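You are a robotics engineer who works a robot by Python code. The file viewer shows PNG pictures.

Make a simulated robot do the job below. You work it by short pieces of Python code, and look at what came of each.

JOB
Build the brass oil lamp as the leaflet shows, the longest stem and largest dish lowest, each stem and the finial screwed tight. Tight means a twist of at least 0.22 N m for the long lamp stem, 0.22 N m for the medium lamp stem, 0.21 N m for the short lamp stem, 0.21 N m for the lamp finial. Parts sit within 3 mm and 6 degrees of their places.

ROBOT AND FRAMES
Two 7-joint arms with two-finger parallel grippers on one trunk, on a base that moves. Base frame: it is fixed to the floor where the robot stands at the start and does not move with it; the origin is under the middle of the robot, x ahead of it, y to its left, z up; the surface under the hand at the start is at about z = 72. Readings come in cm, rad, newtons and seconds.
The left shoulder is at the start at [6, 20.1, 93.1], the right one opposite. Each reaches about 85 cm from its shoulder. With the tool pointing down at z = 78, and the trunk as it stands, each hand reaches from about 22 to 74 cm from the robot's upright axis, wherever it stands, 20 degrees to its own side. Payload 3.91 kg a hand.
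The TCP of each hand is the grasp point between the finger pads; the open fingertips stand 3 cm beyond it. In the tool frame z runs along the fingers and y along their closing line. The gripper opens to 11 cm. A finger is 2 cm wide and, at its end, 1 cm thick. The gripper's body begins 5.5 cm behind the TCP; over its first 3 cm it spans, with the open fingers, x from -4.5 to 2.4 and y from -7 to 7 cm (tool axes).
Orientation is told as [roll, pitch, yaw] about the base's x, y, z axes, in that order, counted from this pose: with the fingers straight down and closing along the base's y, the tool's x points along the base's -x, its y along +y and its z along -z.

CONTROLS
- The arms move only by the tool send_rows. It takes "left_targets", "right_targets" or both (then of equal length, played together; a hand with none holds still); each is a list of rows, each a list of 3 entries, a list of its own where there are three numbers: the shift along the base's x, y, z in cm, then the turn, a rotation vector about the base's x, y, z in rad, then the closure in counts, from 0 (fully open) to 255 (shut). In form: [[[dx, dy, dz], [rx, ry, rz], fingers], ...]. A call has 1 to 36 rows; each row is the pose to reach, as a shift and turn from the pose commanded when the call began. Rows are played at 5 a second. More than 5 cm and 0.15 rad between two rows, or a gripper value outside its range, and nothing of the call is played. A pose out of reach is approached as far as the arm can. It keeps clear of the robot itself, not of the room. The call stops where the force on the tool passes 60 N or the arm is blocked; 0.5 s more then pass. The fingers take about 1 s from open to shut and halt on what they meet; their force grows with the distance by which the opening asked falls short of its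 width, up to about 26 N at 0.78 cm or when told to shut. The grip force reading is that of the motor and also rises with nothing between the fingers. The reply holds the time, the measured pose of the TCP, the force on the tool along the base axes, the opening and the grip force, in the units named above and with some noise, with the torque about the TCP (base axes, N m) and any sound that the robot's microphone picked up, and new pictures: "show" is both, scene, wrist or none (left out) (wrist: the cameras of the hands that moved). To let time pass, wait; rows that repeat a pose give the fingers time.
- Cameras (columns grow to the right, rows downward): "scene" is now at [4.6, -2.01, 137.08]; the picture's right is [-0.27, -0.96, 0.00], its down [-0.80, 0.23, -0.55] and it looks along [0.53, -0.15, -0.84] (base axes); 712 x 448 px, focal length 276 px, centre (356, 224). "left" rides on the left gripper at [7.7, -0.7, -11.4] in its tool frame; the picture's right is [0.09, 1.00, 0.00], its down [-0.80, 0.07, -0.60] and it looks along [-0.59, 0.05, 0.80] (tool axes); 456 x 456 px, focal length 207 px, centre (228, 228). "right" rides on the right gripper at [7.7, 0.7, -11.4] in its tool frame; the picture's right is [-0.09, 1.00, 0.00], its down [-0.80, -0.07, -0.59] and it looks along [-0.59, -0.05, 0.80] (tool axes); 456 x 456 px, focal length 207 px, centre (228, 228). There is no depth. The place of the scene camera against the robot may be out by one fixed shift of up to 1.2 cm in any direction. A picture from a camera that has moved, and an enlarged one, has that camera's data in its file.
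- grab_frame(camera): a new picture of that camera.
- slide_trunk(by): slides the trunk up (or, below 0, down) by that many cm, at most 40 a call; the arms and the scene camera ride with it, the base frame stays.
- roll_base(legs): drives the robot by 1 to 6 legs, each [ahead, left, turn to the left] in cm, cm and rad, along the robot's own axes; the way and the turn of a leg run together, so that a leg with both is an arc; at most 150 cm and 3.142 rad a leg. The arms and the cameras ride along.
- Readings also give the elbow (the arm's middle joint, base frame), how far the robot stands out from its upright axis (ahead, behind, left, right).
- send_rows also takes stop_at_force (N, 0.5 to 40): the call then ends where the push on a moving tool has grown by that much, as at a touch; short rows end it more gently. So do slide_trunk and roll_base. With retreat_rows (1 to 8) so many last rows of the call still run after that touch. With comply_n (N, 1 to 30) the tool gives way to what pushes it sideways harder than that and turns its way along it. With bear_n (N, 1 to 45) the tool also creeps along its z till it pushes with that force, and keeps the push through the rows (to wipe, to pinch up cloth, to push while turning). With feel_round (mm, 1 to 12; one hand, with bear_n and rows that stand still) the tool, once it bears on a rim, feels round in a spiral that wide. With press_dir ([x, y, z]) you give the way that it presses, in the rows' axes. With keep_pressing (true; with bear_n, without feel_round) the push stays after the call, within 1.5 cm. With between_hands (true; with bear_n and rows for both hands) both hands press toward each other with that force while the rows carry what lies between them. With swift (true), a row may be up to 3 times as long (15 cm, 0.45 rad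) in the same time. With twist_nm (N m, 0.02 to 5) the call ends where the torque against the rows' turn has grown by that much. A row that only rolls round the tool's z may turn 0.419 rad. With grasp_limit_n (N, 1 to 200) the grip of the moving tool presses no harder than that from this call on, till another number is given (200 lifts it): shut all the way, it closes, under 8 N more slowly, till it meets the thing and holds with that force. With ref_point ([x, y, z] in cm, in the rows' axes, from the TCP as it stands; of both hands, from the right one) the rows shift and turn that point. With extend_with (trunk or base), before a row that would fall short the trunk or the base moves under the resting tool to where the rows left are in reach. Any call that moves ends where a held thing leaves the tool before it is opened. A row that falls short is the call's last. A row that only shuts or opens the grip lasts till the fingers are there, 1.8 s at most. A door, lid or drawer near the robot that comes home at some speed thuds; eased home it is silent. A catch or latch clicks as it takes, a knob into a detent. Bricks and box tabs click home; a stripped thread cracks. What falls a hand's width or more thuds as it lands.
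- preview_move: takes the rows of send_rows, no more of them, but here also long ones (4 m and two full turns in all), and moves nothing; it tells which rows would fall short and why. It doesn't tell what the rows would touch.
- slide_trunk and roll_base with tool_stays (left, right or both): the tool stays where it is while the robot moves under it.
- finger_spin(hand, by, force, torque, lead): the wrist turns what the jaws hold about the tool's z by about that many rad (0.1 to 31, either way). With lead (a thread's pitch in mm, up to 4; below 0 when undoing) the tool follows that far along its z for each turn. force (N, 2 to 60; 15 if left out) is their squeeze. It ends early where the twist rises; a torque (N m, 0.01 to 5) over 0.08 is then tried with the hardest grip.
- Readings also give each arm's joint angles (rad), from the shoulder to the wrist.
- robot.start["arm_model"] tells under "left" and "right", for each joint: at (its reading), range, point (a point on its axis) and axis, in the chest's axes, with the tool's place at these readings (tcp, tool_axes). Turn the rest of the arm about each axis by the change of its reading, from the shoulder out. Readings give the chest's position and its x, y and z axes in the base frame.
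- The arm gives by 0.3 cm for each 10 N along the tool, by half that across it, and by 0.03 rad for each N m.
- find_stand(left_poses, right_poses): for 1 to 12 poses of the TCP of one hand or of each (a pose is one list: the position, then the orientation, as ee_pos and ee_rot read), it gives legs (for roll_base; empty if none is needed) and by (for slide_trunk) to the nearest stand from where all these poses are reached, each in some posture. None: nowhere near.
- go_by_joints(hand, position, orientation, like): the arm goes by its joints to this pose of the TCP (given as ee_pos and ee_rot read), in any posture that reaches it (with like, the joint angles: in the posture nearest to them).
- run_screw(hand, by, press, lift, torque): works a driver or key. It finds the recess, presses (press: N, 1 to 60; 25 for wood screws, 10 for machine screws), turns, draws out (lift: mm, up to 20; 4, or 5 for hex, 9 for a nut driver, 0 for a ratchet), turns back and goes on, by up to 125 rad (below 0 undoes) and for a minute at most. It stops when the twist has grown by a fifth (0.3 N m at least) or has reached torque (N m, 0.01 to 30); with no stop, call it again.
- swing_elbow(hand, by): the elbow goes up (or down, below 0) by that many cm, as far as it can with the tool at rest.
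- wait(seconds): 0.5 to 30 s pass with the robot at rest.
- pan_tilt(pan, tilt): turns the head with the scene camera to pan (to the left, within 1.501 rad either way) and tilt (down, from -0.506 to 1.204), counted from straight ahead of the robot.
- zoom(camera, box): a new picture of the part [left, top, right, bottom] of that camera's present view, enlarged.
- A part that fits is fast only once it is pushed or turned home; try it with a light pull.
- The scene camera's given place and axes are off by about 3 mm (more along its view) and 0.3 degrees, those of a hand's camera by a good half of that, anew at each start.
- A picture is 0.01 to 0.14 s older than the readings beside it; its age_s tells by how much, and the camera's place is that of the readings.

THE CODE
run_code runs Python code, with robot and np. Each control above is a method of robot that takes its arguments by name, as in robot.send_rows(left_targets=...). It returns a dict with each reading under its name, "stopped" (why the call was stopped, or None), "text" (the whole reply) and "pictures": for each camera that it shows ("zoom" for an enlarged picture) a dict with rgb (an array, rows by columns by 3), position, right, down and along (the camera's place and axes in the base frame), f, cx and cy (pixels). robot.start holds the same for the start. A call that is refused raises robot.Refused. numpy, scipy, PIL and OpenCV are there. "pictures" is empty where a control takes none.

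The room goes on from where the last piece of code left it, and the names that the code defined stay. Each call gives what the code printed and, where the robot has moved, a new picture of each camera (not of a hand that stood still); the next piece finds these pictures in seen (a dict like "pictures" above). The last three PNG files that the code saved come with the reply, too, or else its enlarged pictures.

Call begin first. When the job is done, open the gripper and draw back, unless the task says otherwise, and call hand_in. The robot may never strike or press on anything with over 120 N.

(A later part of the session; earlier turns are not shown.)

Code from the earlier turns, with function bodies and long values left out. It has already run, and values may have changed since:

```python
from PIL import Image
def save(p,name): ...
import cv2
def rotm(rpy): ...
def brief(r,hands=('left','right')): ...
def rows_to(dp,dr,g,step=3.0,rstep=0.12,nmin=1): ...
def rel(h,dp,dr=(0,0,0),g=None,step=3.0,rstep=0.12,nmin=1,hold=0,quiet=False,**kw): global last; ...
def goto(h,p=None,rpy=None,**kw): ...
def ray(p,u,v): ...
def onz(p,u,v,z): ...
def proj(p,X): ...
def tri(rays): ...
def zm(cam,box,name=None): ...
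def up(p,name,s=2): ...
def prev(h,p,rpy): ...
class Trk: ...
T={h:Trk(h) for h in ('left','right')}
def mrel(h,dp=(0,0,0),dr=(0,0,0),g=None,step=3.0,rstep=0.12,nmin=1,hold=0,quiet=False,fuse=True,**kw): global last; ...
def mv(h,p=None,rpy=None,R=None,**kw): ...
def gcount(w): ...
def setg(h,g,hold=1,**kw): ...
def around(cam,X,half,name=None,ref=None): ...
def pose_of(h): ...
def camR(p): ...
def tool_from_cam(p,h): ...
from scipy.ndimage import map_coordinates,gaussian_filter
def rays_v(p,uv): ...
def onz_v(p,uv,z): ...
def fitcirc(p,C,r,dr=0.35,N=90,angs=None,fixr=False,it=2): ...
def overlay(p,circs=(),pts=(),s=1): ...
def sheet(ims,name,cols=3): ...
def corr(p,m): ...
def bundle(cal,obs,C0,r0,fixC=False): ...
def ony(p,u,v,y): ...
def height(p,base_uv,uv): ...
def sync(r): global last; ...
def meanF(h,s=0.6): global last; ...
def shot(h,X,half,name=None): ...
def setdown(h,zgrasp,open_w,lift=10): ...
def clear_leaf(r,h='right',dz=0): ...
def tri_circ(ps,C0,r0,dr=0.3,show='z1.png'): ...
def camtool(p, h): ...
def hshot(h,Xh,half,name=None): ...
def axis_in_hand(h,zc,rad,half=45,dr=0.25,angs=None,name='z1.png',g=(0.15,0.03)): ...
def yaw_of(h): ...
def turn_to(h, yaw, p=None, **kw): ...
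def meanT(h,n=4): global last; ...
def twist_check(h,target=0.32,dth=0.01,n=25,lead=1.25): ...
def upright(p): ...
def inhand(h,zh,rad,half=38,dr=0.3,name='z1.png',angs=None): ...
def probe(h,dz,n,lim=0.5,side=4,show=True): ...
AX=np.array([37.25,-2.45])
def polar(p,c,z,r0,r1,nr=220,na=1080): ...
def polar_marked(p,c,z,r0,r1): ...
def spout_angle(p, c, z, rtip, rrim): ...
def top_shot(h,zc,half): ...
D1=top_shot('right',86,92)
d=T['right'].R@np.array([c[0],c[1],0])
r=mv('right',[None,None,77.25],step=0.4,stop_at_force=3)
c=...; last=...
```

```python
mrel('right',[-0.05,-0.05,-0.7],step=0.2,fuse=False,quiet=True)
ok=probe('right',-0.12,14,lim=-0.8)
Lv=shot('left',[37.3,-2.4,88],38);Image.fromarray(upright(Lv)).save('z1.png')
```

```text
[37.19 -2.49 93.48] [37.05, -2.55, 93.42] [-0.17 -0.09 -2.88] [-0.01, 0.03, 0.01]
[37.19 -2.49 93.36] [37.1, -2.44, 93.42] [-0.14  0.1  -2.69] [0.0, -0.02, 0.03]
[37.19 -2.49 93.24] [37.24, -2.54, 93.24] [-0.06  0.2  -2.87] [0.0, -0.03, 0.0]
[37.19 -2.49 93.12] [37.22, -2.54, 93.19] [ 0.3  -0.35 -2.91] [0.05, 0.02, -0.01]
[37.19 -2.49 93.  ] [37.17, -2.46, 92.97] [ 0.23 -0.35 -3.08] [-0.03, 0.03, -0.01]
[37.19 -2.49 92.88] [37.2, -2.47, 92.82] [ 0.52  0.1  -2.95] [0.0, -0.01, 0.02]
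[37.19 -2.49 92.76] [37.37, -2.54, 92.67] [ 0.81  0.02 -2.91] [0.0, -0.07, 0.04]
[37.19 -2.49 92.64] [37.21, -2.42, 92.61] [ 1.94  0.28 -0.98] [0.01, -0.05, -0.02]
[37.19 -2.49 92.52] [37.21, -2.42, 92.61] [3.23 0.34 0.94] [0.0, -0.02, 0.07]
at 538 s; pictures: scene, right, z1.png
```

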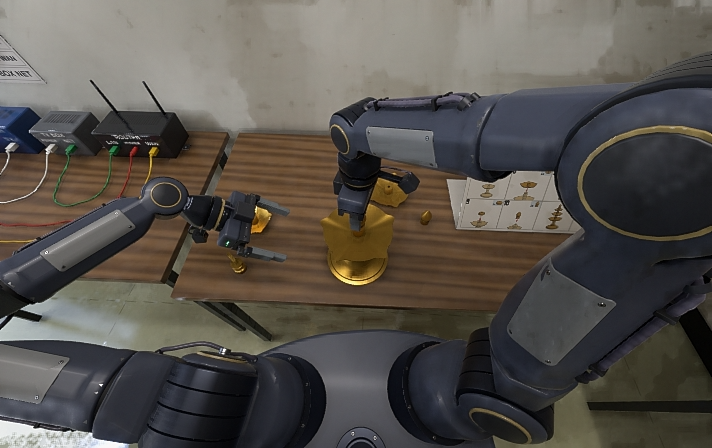

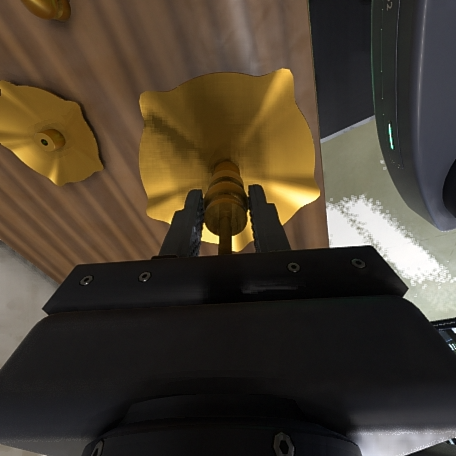

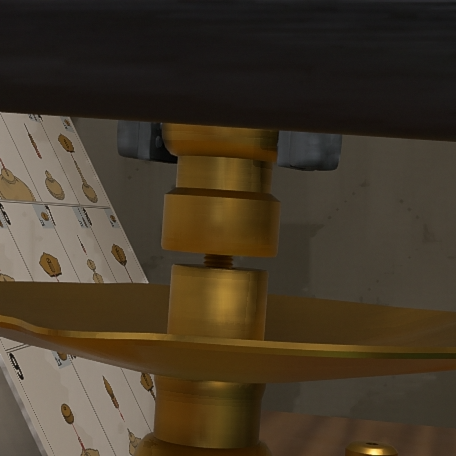

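```python
mrel('right',[0.05,0,0],fuse=False,quiet=True)
def stroke(h,ang=2.1,tw=0.12,rstep=0.1,**kw):
    y0=yaw_of(h); p0=T[h].p.copy()
    r=mrel(h,[0,0,-ang*0.125/6.283],[0,0,-ang],rstep=rstep,fuse=False,quiet=True,twist_nm=tw,**kw)
    if r['stopped']: T[h].p=p0+[0,0,-(y0-yaw_of(h))*0.125/6.283]
    print('stroke',round(y0-yaw_of(h),2),r['stopped'],r[h+'_ee_pos'],'F',r[h+'_force'],'T',r[h+'_torque'])
    return r
r=stroke('right')
print(meanF('right'))
mrel('right',[0,0,0.3],fuse=False,quiet=True);print('pull',meanF('right'),last['right_ee_pos'])
mrel('right',[0,0,-0.25],fuse=False,quiet=True);print(meanF('right'),last['right_ee_pos'])
```

```text
stroke 2.1 None [37.28, -2.39, 92.67] F [-1.4, 3.3, 1.1] T [0.05, 0.05, 0.02]
[-2.92  3.    1.44]
pull [-1.65  3.9  -6.78] [37.28, -2.39, 92.67]
[-2.08  3.26 -1.22] [37.28, -2.39, 92.67]
at 546 s; pictures: scene, right
```

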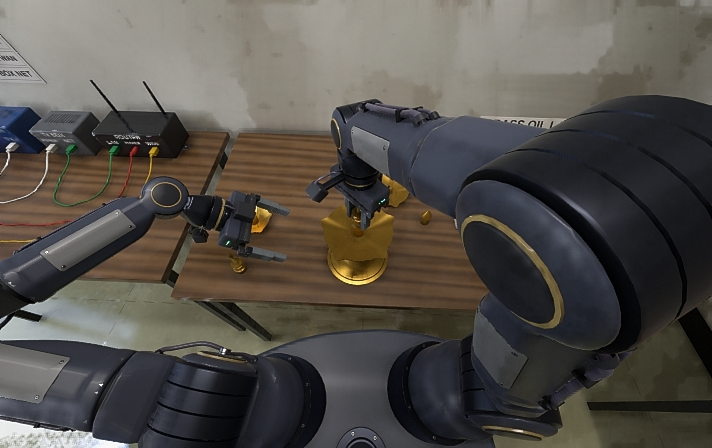

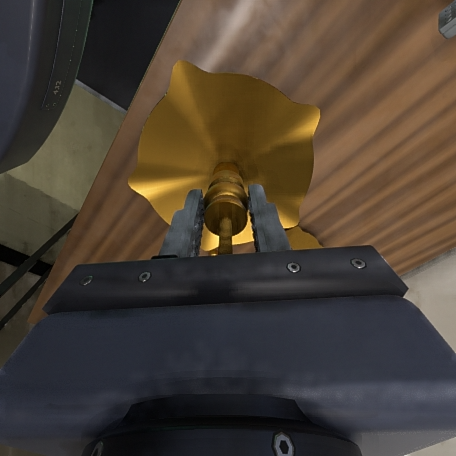

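```python
mrel('right',[-0.02,0.04,0],fuse=False,quiet=True)
def regrip(h,w,yaw=1.2,lim=8):
    setg(h,gcount(w+1.0),hold=1,quiet=True)
    p=T[h].p.copy()
    mrel(h,[0,0,0],[0,0,yaw-yaw_of(h)],rstep=0.3,quiet=True,fuse=False)
    setg(h,255,hold=2,quiet=True,grasp_limit_n=lim)
gaps=[]
for k in range(8):
    regrip('right',3.35)
    r=stroke('right',rstep=0.1)
    gaps.append(upright(shot('left',[37.3,-2.4,87],38))[150:330,100:350])
    if r['stopped']: break
sheet(gaps,'z1.png',4);print(last['right_gripper_force'])
```

```text
stroke 2.1 None [37.13, -2.38, 92.44] F [1.0, 2.9, 0.8] T [0.01, 0.01, 0.04]
stroke 2.1 None [37.28, -2.34, 92.46] F [0.0, 0.3, -0.4] T [0.0, -0.1, 0.04]
stroke 2.1 None [37.15, -2.4, 92.32] F [0.9, -0.4, 0.4] T [0.04, -0.07, 0.04]
stroke 2.1 None [37.25, -2.51, 92.33] F [1.0, -0.7, 1.7] T [0.01, -0.07, 0.03]
stroke 2.1 None [37.2, -2.63, 92.28] F [0.5, 0.1, 0.2] T [0.03, -0.01, 0.03]
stroke 2.1 None [37.29, -2.36, 92.27] F [0.8, -0.6, -0.8] T [0.01, -0.03, 0.02]
stroke 2.1 None [37.25, -2.47, 92.2] F [1.1, 2.2, 0.9] T [0.03, -0.04, 0.02]
stroke 2.1 None [37.25, -2.43, 92.16] F [1.1, 2.2, -0.1] T [0.0, -0.03, 0.05]
7.7
at 621 s; pictures: scene, right, z1.png
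```

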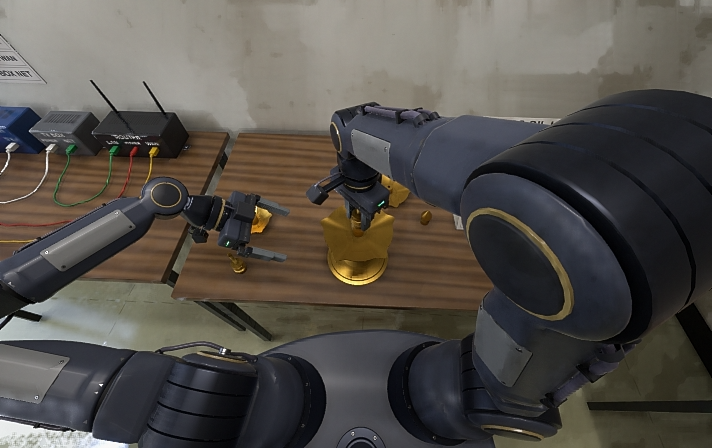

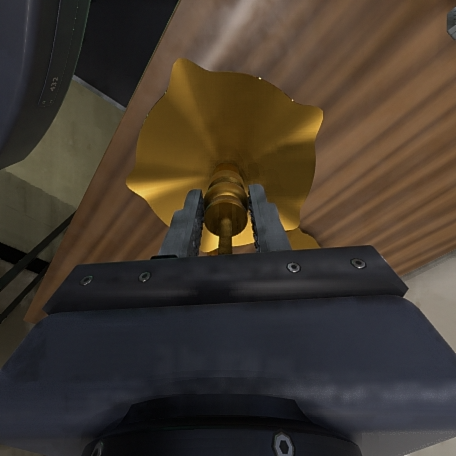

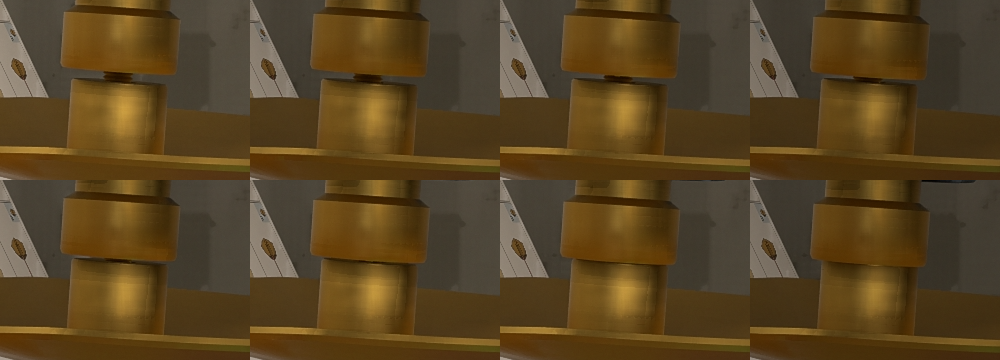

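```python
def dish_angle(z,rt,rr,name=None,half=95,h='right',r0=None):
    p=top_shot(h,z,half); a=spout_angle(p,AX,z,rt,rr)
    if name: Image.fromarray(polar_marked(p,AX,z,rr-1.2,rt+1)).save(name)
    return a
print('before',dish_angle(86.1,9.1,7.8,'z1.png',110))
for k in range(3):
    regrip('right',3.35)
    r=stroke('right',rstep=0.06,tw=0.1)
    if r['stopped']: break
print(meanT('right'))
print('after',dish_angle(86.1,9.1,7.8,'z2.png',110))
```

```text
before (71.75, 3.34)
stroke 0.12 stopped in row 3 (right hand): the torque grew by the amount asked; the commanded pose is now the measured one [37.17, -2.45, 92.24] F [0.0, 0.7, 0.4] T [-0.01, 0.0, -0.04]
(array([ 0.0175, -0.0225, -0.035 ]), array([ 0.685 ,  0.2375, -0.0975]))
after (70.5, 2.63)
at 628 s; pictures: scene, right, z1.png, z2.png
```

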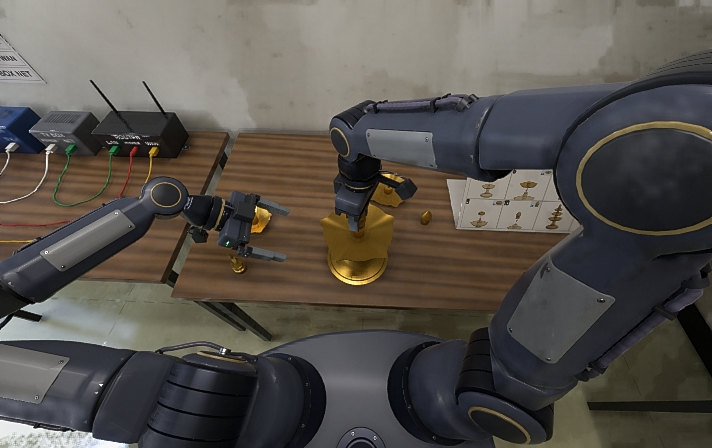

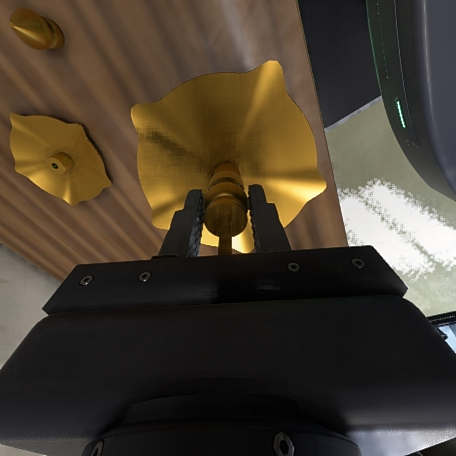

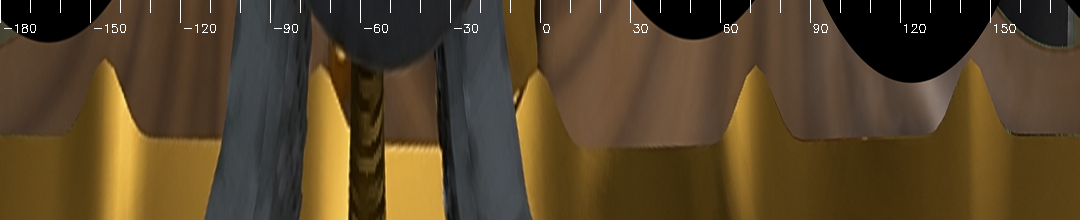

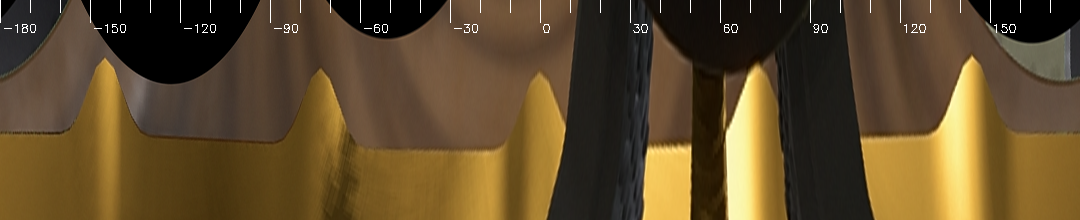

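```python
def creep(h,dth,n,until,lead=1.25):
    for i in range(n):
        r=mrel(h,[0,0,-dth*lead/10/6.283],[0,0,-dth],fuse=False,quiet=True)
        t1=r[h+'_torque'][2]; t,F=meanT(h,1)
        print(i,'Tz',t1,t[2],'F',F.round(1),'yaw',last[h+'_ee_rot'][2])
        if (t1+t[2])/2>=until or r['stopped']: return True
    return False
setg('right',255,hold=2,quiet=True,grasp_limit_n=200);print(last['right_gripper_force'])
creep('right',0.04,30,0.14)
```

```text
26.1
0 Tz 0.11 0.09 F [ 0.8 -0.1  0. ] yaw 1.047
1 Tz 0.16 0.12 F [ 0.1 -0.   0.1] yaw 1.007
at 631 s; pictures: scene, right
```

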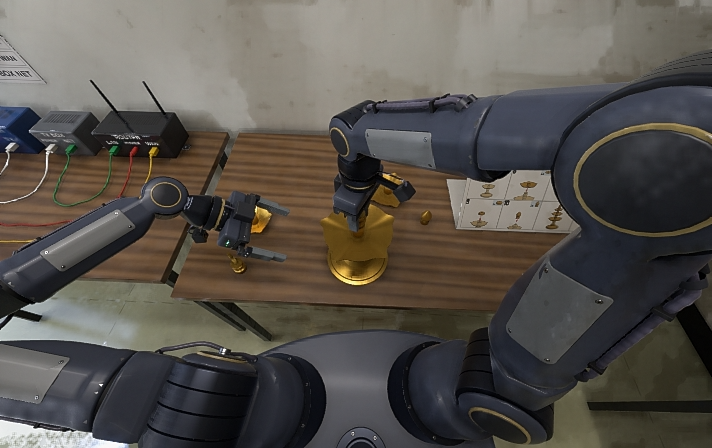

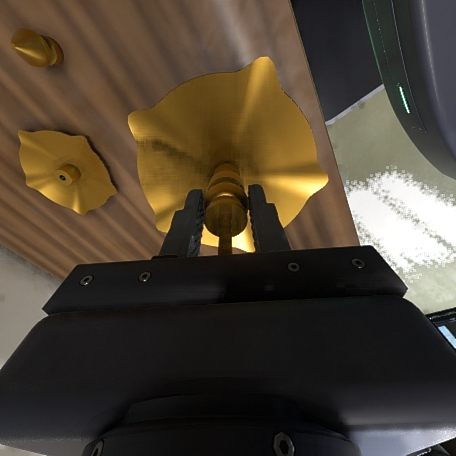

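```python
creep('right',0.03,22,0.36)
print(meanT('right'))
print('after',dish_angle(86.1,9.1,7.8,'z2.png',110))
```

```text
0 Tz 0.16 0.14 F [-2.4 -0.2 -0.2] yaw 0.975
1 Tz 0.16 0.15 F [-2.9 -0.7  1.6] yaw 0.947
2 Tz 0.2 0.17 F [-3.  -1.2  1.3] yaw 0.915
3 Tz 0.18 0.14 F [-0.1 -0.2  1.7] yaw 0.884
4 Tz 0.18 0.18 F [ 0.8 -0.   0.2] yaw 0.857
5 Tz 0.23 0.19 F [ 0.8 -0.3 -0.2] yaw 0.827
6 Tz 0.23 0.22 F [ 0.6  0.  -0. ] yaw 0.798
7 Tz 0.26 0.2 F [0.9 0.1 0.3] yaw 0.768
8 Tz 0.28 0.19 F [ 0.6 -0.7  1.6] yaw 0.741
9 Tz 0.27 0.25 F [0.8 0.1 1.7] yaw 0.712
10 Tz 0.31 0.23 F [0.8 0.3 1.8] yaw 0.682
11 Tz 0.27 0.23 F [ 0.8 -0.4  1.9] yaw 0.652
12 Tz 0.32 0.23 F [ 1.3 -0.6  0.2] yaw 0.626
13 Tz 0.31 0.27 F [ 0.5 -0.9  1.7] yaw 0.587
14 Tz 0.33 0.27 F [ 0.8 -0.3  1.8] yaw 0.559
15 Tz 0.36 0.31 F [1.3 2.6 2.2] yaw 0.53
16 Tz 0.37 0.27 F [0.6 0.4 2.2] yaw 0.499
17 Tz 0.37 0.3 F [ 1.  -0.5  2.3] yaw 0.475
18 Tz 0.41 0.31 F [ 1.2  2.1 -0.2] yaw 0.44
(array([ 0.0375, -0.0425,  0.225 ]), array([ 1.0025,  2.8925, -0.065 ]))
after (69.0, 1.53)
at 651 s; pictures: scene, right, z2.png
```

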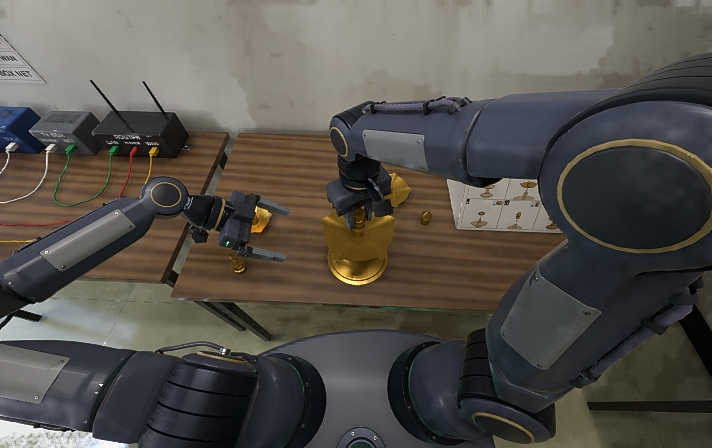

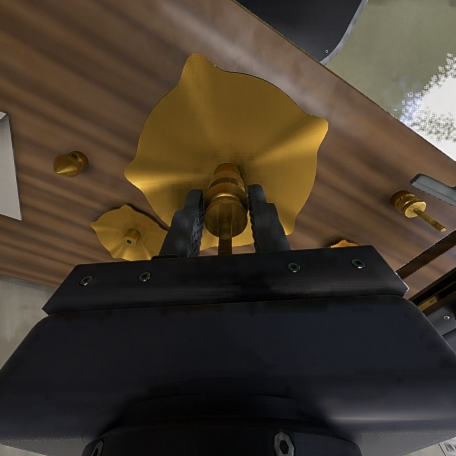

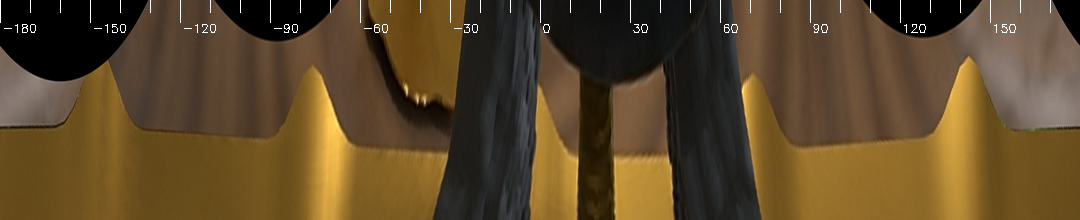

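```python
mrel('right',[0,0,0],[0,0,0.005],quiet=True,fuse=False)
setg('right',gcount(5.0),hold=2,quiet=True)
mv('right',[None,None,101.2],step=1.5,quiet=True)
turn_to('right',0,[37.25,-2.45,101.2],g=0,hold=3);last=robot.wait(seconds=0.5);brief(last,('right',));print(T['right'].p)
c=axis_in_hand('right',92.1,1.41,half=38,dr=0.2,g=(0,0));print('world',T['right'].p[:2]+c)
print('large',dish_angle(86.0,9.1,7.8,'z2.png',90))
mv('left',[37.3,16,94],[0,-0.98,-1.57],step=2,quiet=True,stop_at_force=5)
Rv=shot('right',[37.3,-2.4,94],38); Lv=shot('left',[37.3,-2.4,93],45)
sheet([Rv['rgb'],Lv['rgb']],'z1.png')
mv('right',[59,-13.6,101],step=2.5,quiet=True)
mv('right',[59,-13.6,85],step=2.5,stop_at_force=5,quiet=True);last=robot.wait(seconds=0.5)
c=axis_in_hand('right',74.6,1.213,half=38,dr=0.4,name='z4.png',g=(0,0));cm=T['right'].p[:2]+c;print(cm)
p=shot('right',[cm[0]-1.2,cm[1],73.8],80)
print('medium',spout_angle(p,cm,73.8,7.2,6.1))
Image.fromarray(polar_marked(p,cm,73.8,4.5,8.5)).save('z3.png')
```

```text
t=656.1 stopped=None
 right pos [37.22, -2.55, 101.22] rot [-0.005, 0.001, -0.001] F [0.0, -0.7, 0.2] T [0.0, 0.02, 0.02] gap 10.94 gf 0.1
[ 37.24        -2.48       101.20666667]
free [-9.000e-03  1.200e-02 -9.107e+00] 1.432 0.66 fixed r [-0.019  0.014] rot [-0.005, 0.001, -0.001]
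world [37.22116192 -2.46574313]
large (70.0, 3.19)
free [  0.046   0.101 -10.418] 1.201 0.9 fixed r [0.045 0.102] rot [-0.003, 0.001, -0.001]
[ 59.01722845 -13.50353664]
medium (48.75, 1.72)
at 670 s; pictures: scene, right, left, z1.png, z4.png, z3.png
```

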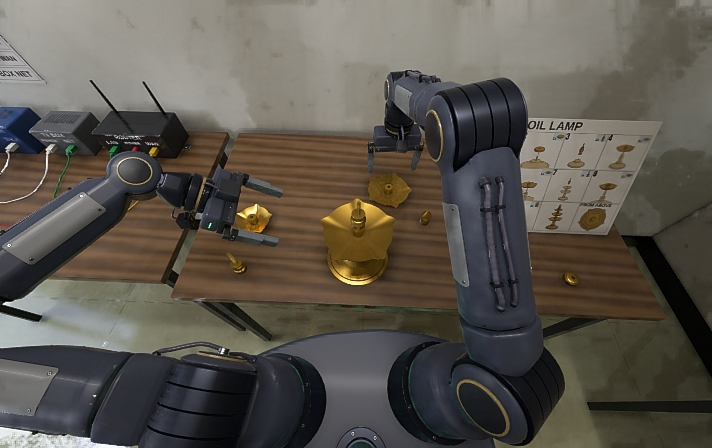

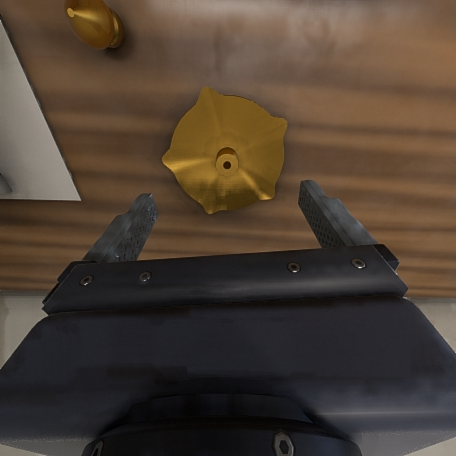

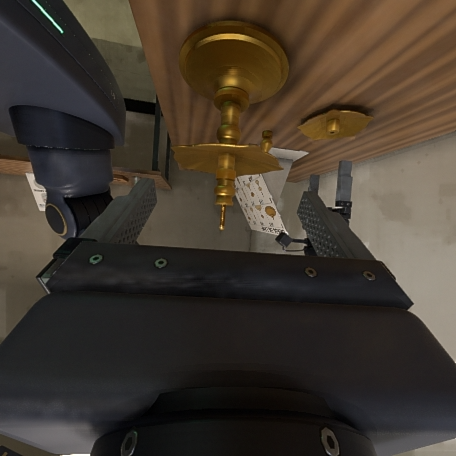

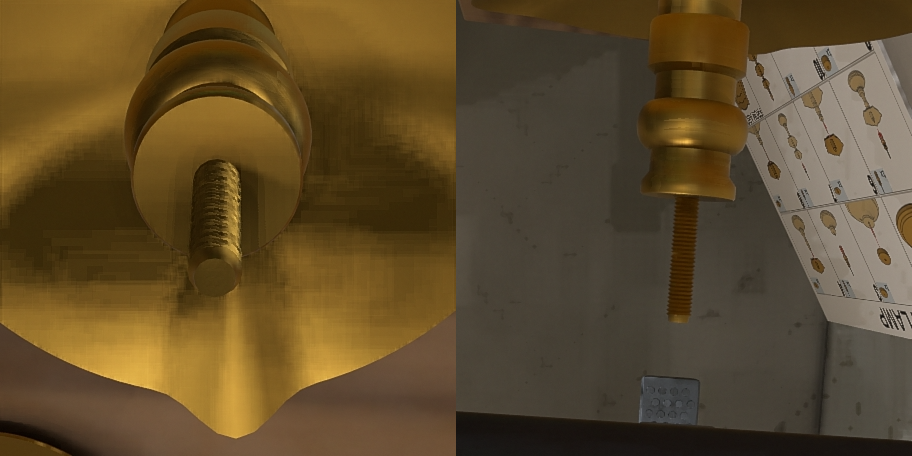

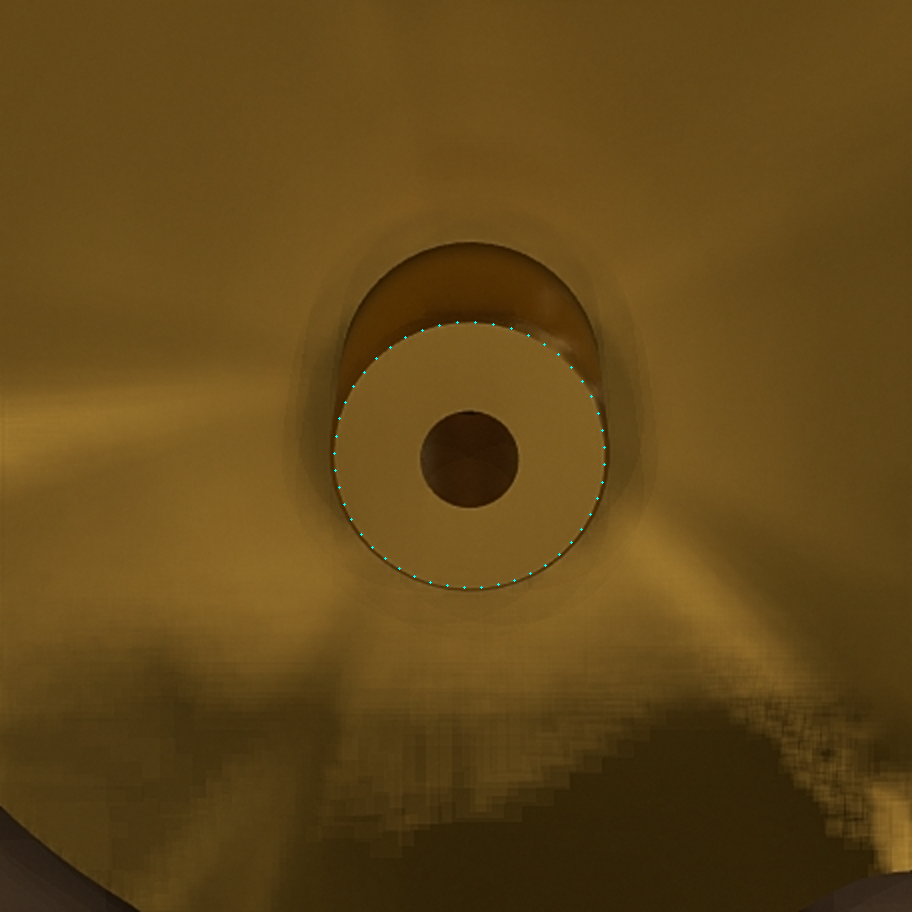

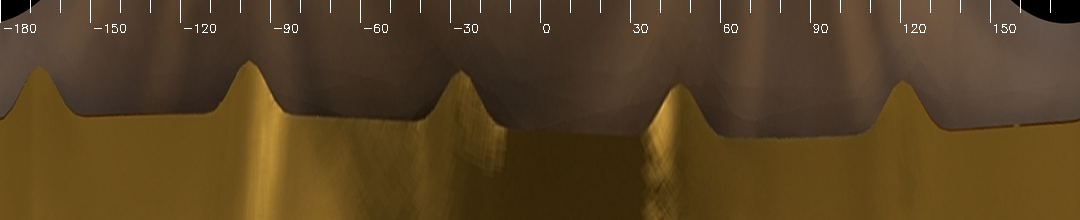

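```python
print('stud tip',tri([ray(Rv,215,277),ray(Lv,679-456,321)]),'face',tri([ray(Rv,216.5,179),ray(Lv,688-456,196)]))
turn_to('right',-0.393,[cm[0]+0.02,cm[1]-0.03,80],g=gcount(3.8),hold=3,step=1.5)
r=mv('right',[None,None,76.15],step=0.5,stop_at_force=4)
if not r['stopped']:
    setg('right',255,hold=3)
    mrel('right',[0,0,4],step=1,quiet=True);print(meanF('right'))
    Cd=inhand('right',74.6-76.12,1.215)
    mv('right',[None,None,103],step=2.5,quiet=True)
    turn_to('right',0)
    mv('right',[37.17,-2.47,103],step=2,quiet=True)
    mv('right',[None,None,100.8],step=0.7);last=robot.wait(seconds=0.5)
    Lv=shot('left',[37.3,-2.4,96.5],38);Image.fromarray(overlay(Lv,pts=[[37.3,-2.45,z] for z in (94,96,98)],s=2)[::-1,::-1]).save('z2.png')
```

```text
stud tip (array([37.30990102, -2.46374957, 95.97459091]), [0.07041631593542402, 0.07041631593541652]) face (array([37.28597198, -2.47237898, 92.13777341]), [0.08192273115256837, 0.08192273115258253])
t=673.4 stopped=None
 right pos [59.19, -13.55, 76.21] rot [-0.001, -0.001, -0.393] F [0.7, 0.7, 0.1] T [-0.04, -0.02, 0.0] gap 3.78 gf 0.1
   cmd [ 59.08 -13.54  76.16] err [ 0.13 -0.02  0.06]
t=674.8 stopped=None
 right pos [59.24, -13.55, 76.2] rot [-0.001, -0.001, -0.393] F [1.3, 0.3, 1.8] T [0.03, 0.02, -0.05] gap 2.36 gf 26.3
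   cmd [ 59.08 -13.54  76.16] err [ 0.16 -0.01  0.04]
[-0.28 -0.12 -3.3 ]
in hand [-0.12   0.027 -1.52 ] 1.217 0.79
t=684.3 stopped=None
 right pos [37.34, -2.51, 100.92] rot [0.003, 0.003, -0.002] F [-0.3, -0.6, -2.9] T [-0.01, 0.02, -0.02] gap 2.35 gf 26.2
   cmd [ 37.19  -2.48 100.81] err [ 0.17 -0.03  0.12]
at 685 s; pictures: scene, right, z1.png, z2.png
```

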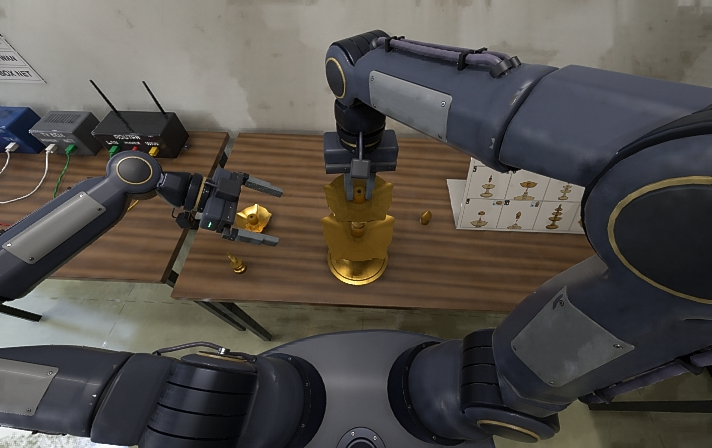

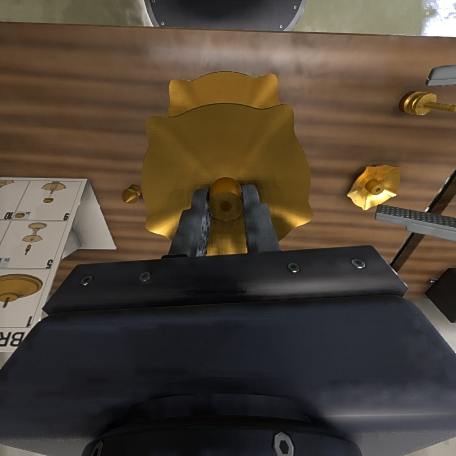

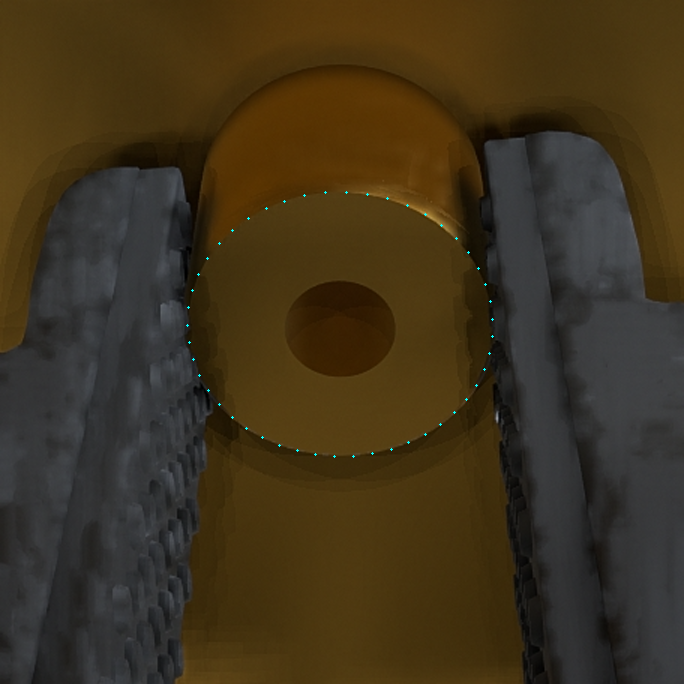

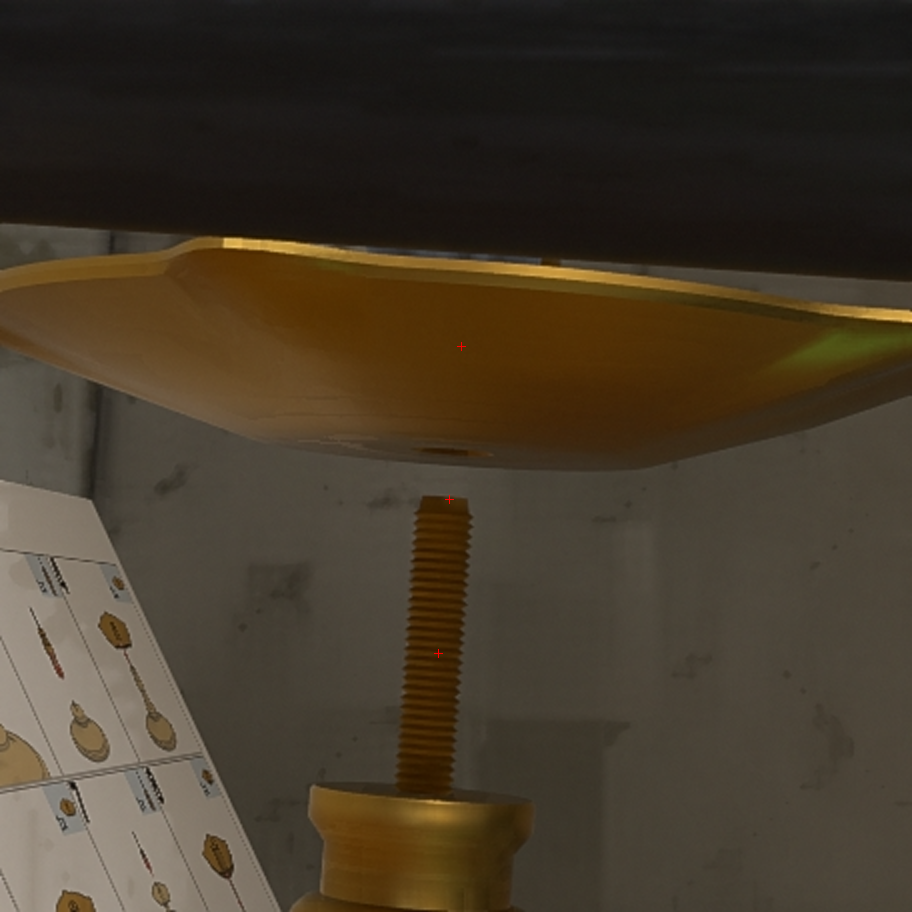

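```python
mrel('right',[0.11,-0.01,-0.4],step=0.2,fuse=False,quiet=True)
def probe2(h,dz,n,lim,side=5):
    # step down, giving way sideways to what the stud tells
    F=np.zeros(3)
    for i in range(n):
        d=np.clip(F[:2]*0.012,-0.05,0.05)*(np.abs(F[:2])>1.0)
        r=mrel(h,[d[0],d[1],dz],quiet=True,fuse=False); F=meanF(h,0.5)
        print(T[h].p.round(2),last[h+'_ee_pos'],F)
        if F[2]>lim or np.hypot(*F[:2])>side: return False
    return True
ok=probe2('right',-0.15,7,lim=-0.5)
if ok: ok=probe2('right',-0.3,9,lim=-0.5)
if ok: ok=probe2('right',-0.1,9,lim=0)
```

```text
[ 37.3   -2.49 100.26] [37.38, -2.47, 100.21] [-0.35 -0.21 -3.23]
[ 37.3   -2.49 100.11] [37.47, -2.42, 99.98] [-0.02  0.29 -3.34]
[37.3  -2.49 99.96] [37.28, -2.52, 99.93] [ 0.02 -0.16 -3.58]
[37.3  -2.49 99.81] [37.48, -2.48, 99.78] [ 0.05 -0.41 -3.82]
[37.3  -2.49 99.66] [37.49, -2.7, 99.58] [ 0.05  0.04 -3.51]
[37.3  -2.49 99.51] [37.33, -2.53, 99.41] [ 0.02 -0.21 -3.52]
[37.3  -2.49 99.36] [37.39, -2.51, 99.38] [ 0.08  0.31 -3.7 ]
[37.3  -2.49 99.06] [37.38, -2.49, 99.02] [ 0.2  -0.07 -3.89]
[37.3  -2.49 98.76] [37.37, -2.31, 98.63] [-0.12 -0.54 -3.68]
[37.3  -2.49 98.46] [37.45, -2.45, 98.38] [ 0.27  0.18 -3.24]
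[37.3  -2.49 98.16] [37.29, -2.45, 98.04] [-0.22  0.08 -3.6 ]
[37.3  -2.49 97.86] [37.37, -2.44, 97.78] [ 0.06  0.12 -3.73]
[37.3  -2.49 97.56] [37.32, -2.56, 97.5] [-0.03 -0.03 -3.74]
[37.3  -2.49 97.26] [37.4, -2.56, 97.19] [ 0.22  1.48 -3.79]
[37.3  -2.47 96.96] [37.29, -2.47, 96.85] [ 0.46  0.94 -3.14]
[37.3  -2.47 96.66] [37.43, -2.46, 96.7] [ 0.27  0.29 -3.23]
[37.3  -2.47 96.56] [37.38, -2.43, 96.57] [ 0.16  0.49 -3.28]
[37.3  -2.47 96.46] [37.38, -2.52, 96.48] [ 0.17 -0.08 -3.51]
[37.3  -2.47 96.36] [37.31, -2.54, 96.5] [ 0.55  0.68 -1.46]
[37.3  -2.47 96.26] [37.3, -2.54, 96.49] [0.42 0.71 1.25]
at 707 s; pictures: scene, right
```

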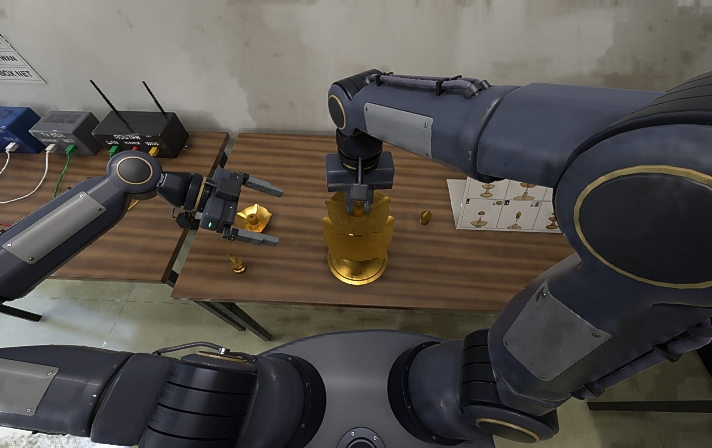

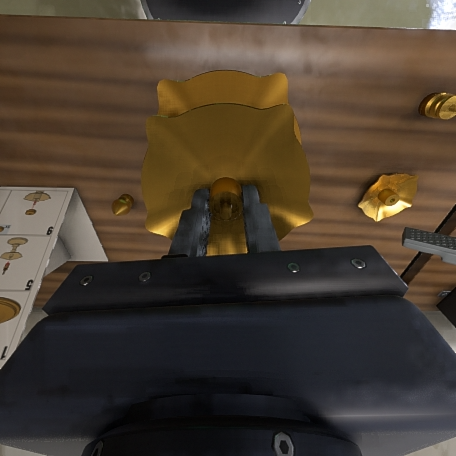

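```python
setg('right',gcount(3.6),hold=2,quiet=True)
mrel('right',[0,0,8],step=1,quiet=True);last=robot.wait(seconds=0.5)
c=axis_in_hand('right',94.75,1.213,half=38,dr=0.25,name='z4.png',g=(0.0,0));print('world',T['right'].p[:2]+c)
AX=np.array([37.27,-2.46])
def above(z,name='z1.png',half=70):
    global last
    mv('right',[AX[0]+4.0,AX[1]-0.7,z],[0,0.3,0],g=0,quiet=True,hold=2);last=robot.wait(seconds=0.5)
    p=shot('right',[AX[0],AX[1],88],half); 
    Image.fromarray(cv2.resize(p['rgb'].astype(np.uint8),None,fx=2,fy=2,interpolation=cv2.INTER_CUBIC)).save(name);print(p['position']);return p
p=above(112)
sheet([polar_marked(p,AX,86.0,7.2,10),polar_marked(p,AX,93.9,5.5,8)],'z2.png',1)
```

```text
free [-0.241  0.058 -9.523] 1.211 0.76 fixed r [-0.241  0.058] rot [-0.002, -0.003, -0.002]
world [37.05043771 -2.41398395]
[ 37.09765001  -2.25989285 125.03401385]
at 712 s; pictures: scene, right, z4.png, z1.png, z2.png
```

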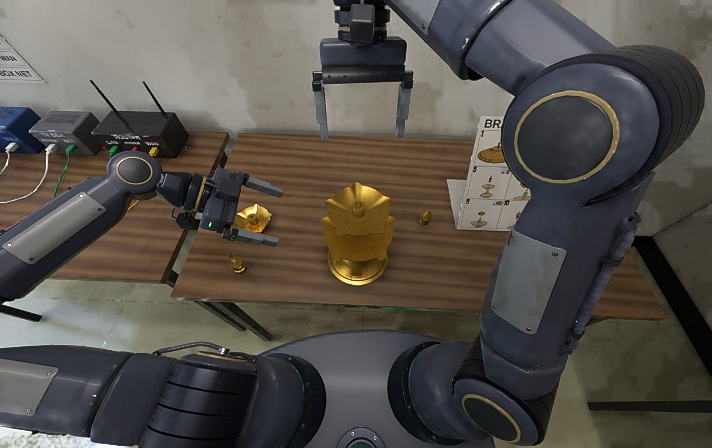

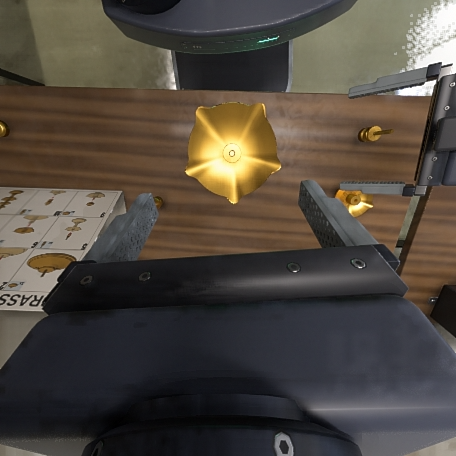

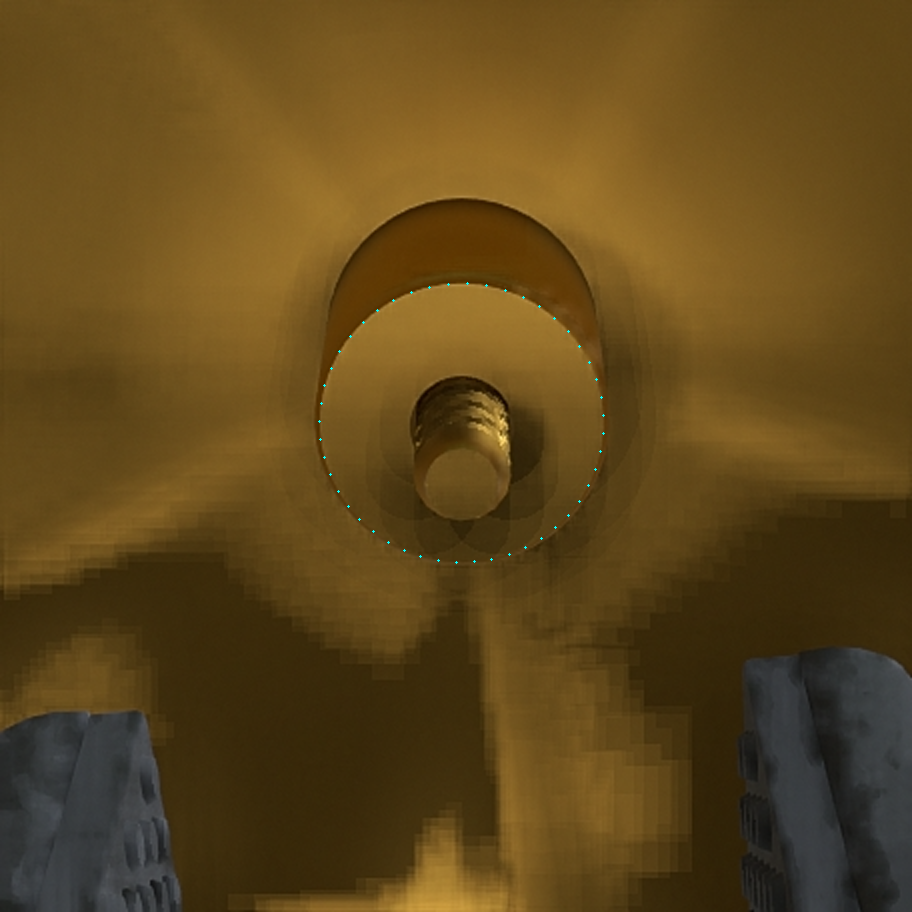

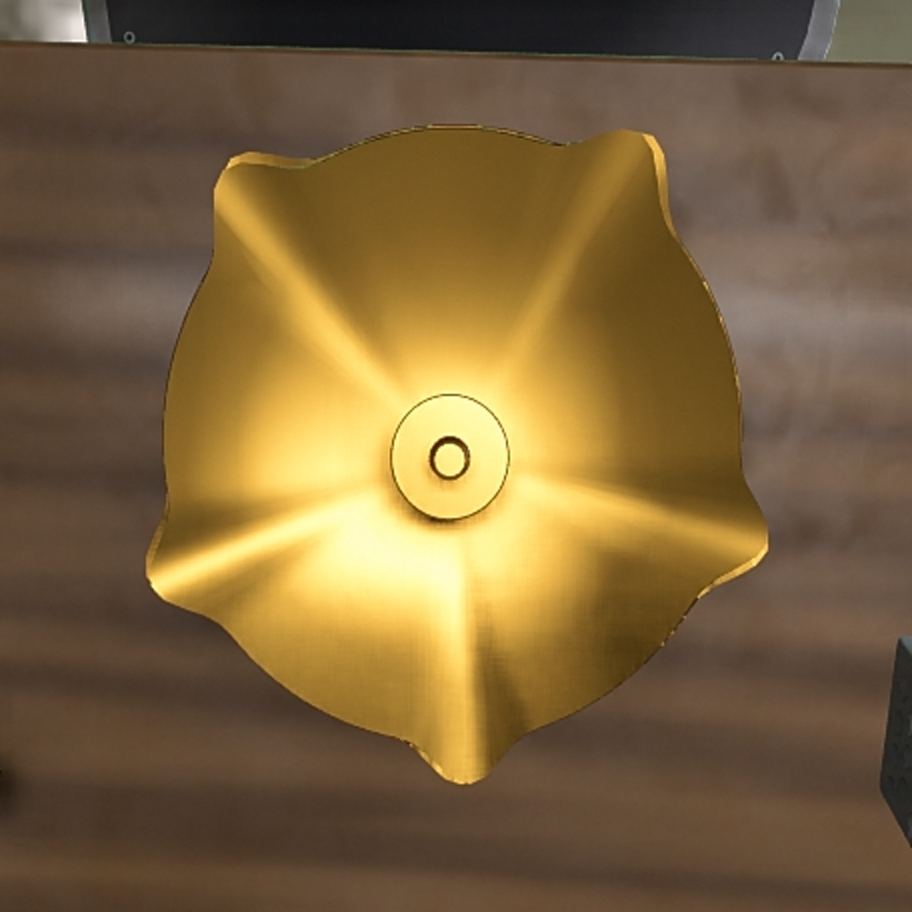

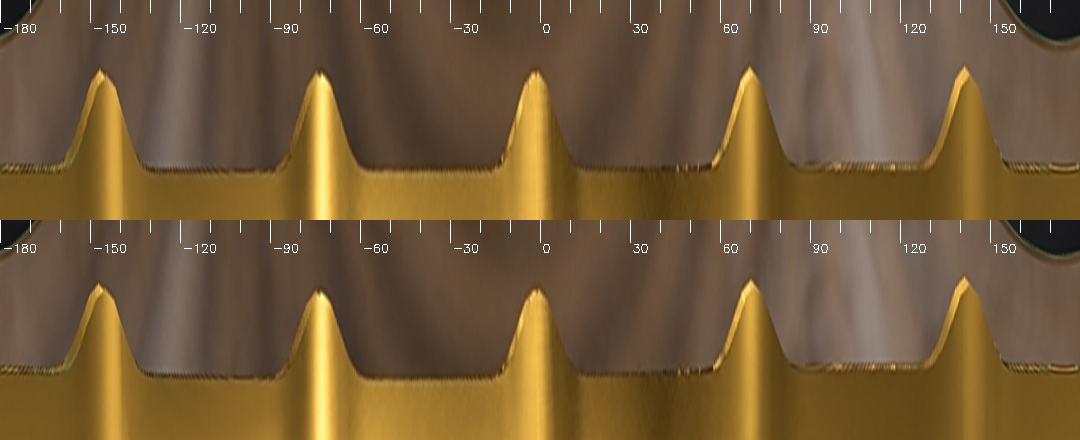

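```python
mv('right',[37.3,-20,110],[0,0,0.8],quiet=True)
r=mv('right',[37.3,-21,96],[0,-0.98,1.57],step=2,stop_at_force=5);print(r['right_joint angles'],r['right_elbow'])
mv('left',[36.3,24,97],[0,-0.4,-1.0],quiet=True)
r=mv('left',[36.1,28,88],[0,0,-1.0],g=gcount(5.5),stop_at_force=5);print(r['left_joint angles'],r['left_elbow']);last=robot.wait(seconds=0.5)
B1=shot('left',[36.1,28,77],40)
turn_to('left',0.5);last=robot.wait(seconds=0.5)
B2=shot('left',[36.1,28,77],40)
sheet([B1['rgb'],B2['rgb']],'z1.png')
Bs=zm('scene',[215,243,260,281],'z2.png')
```

```text
t=721.3 stopped=None
 right pos [37.32, -21.02, 95.96] rot [0.004, -0.993, 1.564] F [-0.1, -0.1, -0.2] T [-0.03, -0.02, 0.0] gap 10.95 gf 0.0
   cmd [ 37.3 -21.   96. ] err [ 0.02 -0.02 -0.04]
[-0.052, 0.239, -0.51, 1.885, 0.691, 1.426, -2.271] [13.61, -31.1, 126.3]
t=728.1 stopped=None
 left pos [36.19, 27.9, 88.07] rot [0.005, 0.001, -1.001] F [-0.5, 0.3, 0.3] T [0.0, 0.01, 0.0] gap 5.51 gf 0.0
   cmd [36.12 27.98 88.01] err [ 0.09 -0.1   0.07]
[-2.021, -0.347, -1.92, 2.039, -0.761, 1.143, -0.529] [10.46, 40.74, 121.47]
at 732 s; pictures: scene, right, left, z1.png, z2.png
```

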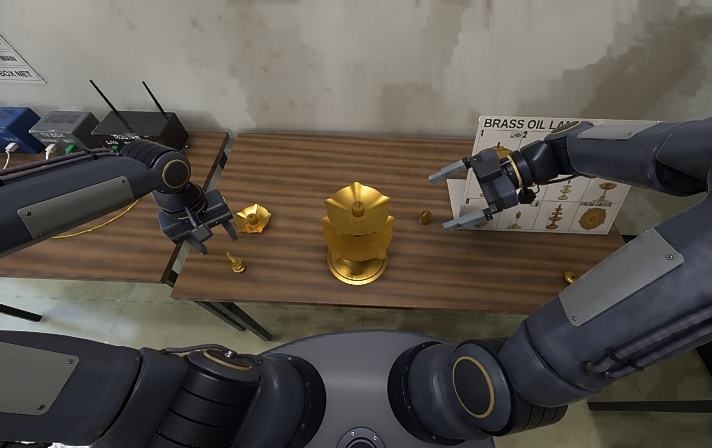

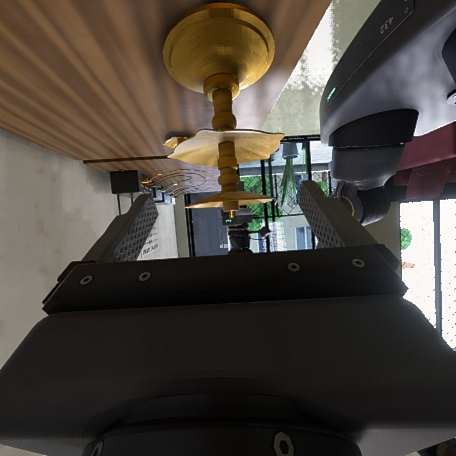

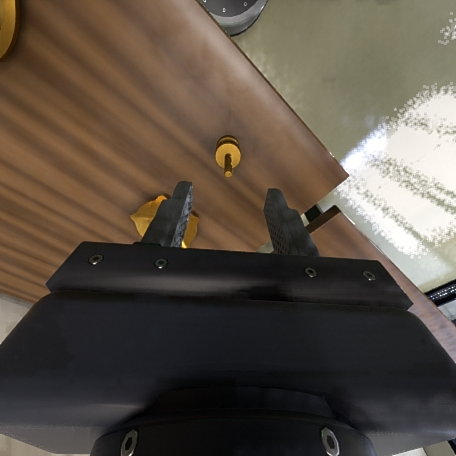

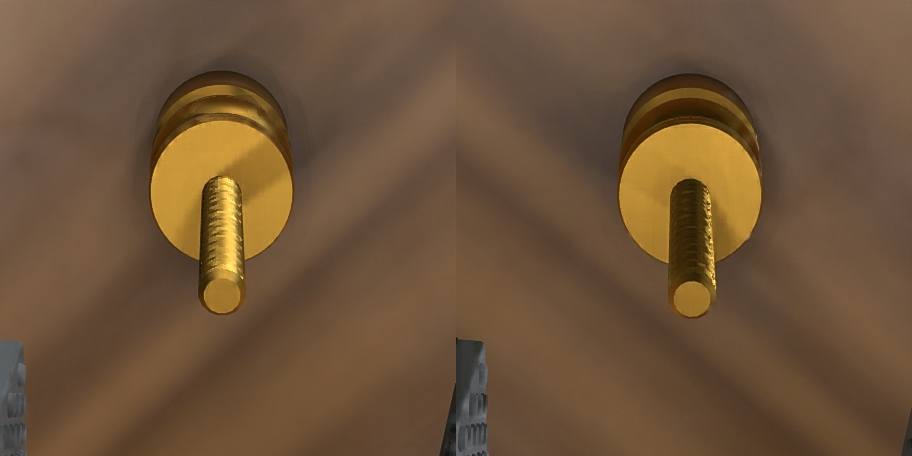

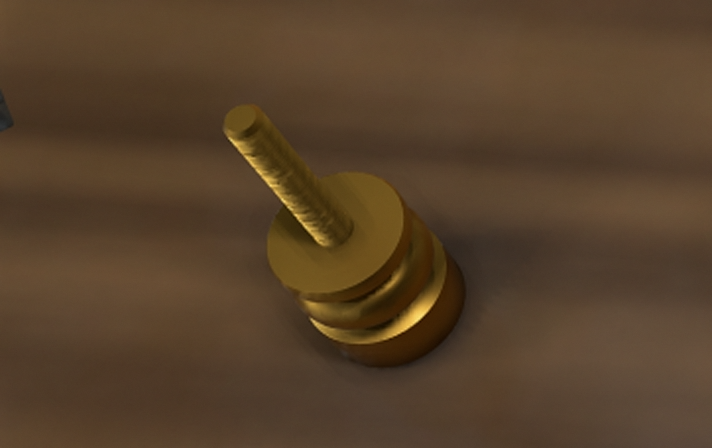

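```python
Xs,e=tri([ray(B1,222,296),ray(B2,692-456,299)]);print(Xs,e)
Cf,rf,sd=tri_circ([B1,B2],[Xs[0],Xs[1],75.6],1.42,dr=0.25,show='z2.png');print(Cf,rf,sd)
c=axis_in_hand('left',75.6,1.42,half=38,dr=0.25,name='z4.png',g=(0,0));d=T['left'].R@np.array([c[0],c[1],0]);print(T['left'].p+d)
```

```text
[35.91357884 27.99135935 81.12382431] [0.04483204468764817, 0.0448320446876611]
  view [35.92 27.91 75.6 ] 1.421 0.9
  view [36.05 28.05 75.6 ] 1.424 0.92
[35.90638914 27.98910969 75.95569813] 1.4030458640931687 0.0380107422557613
free [ -0.069  -0.109 -12.416] 1.415 0.91 fixed r [-0.069 -0.11 ] rot [0.003, 0.002, 0.503]
[36.09897836 27.87912797 88.01564031]
at 732 s; pictures: z2.png, z4.png
```

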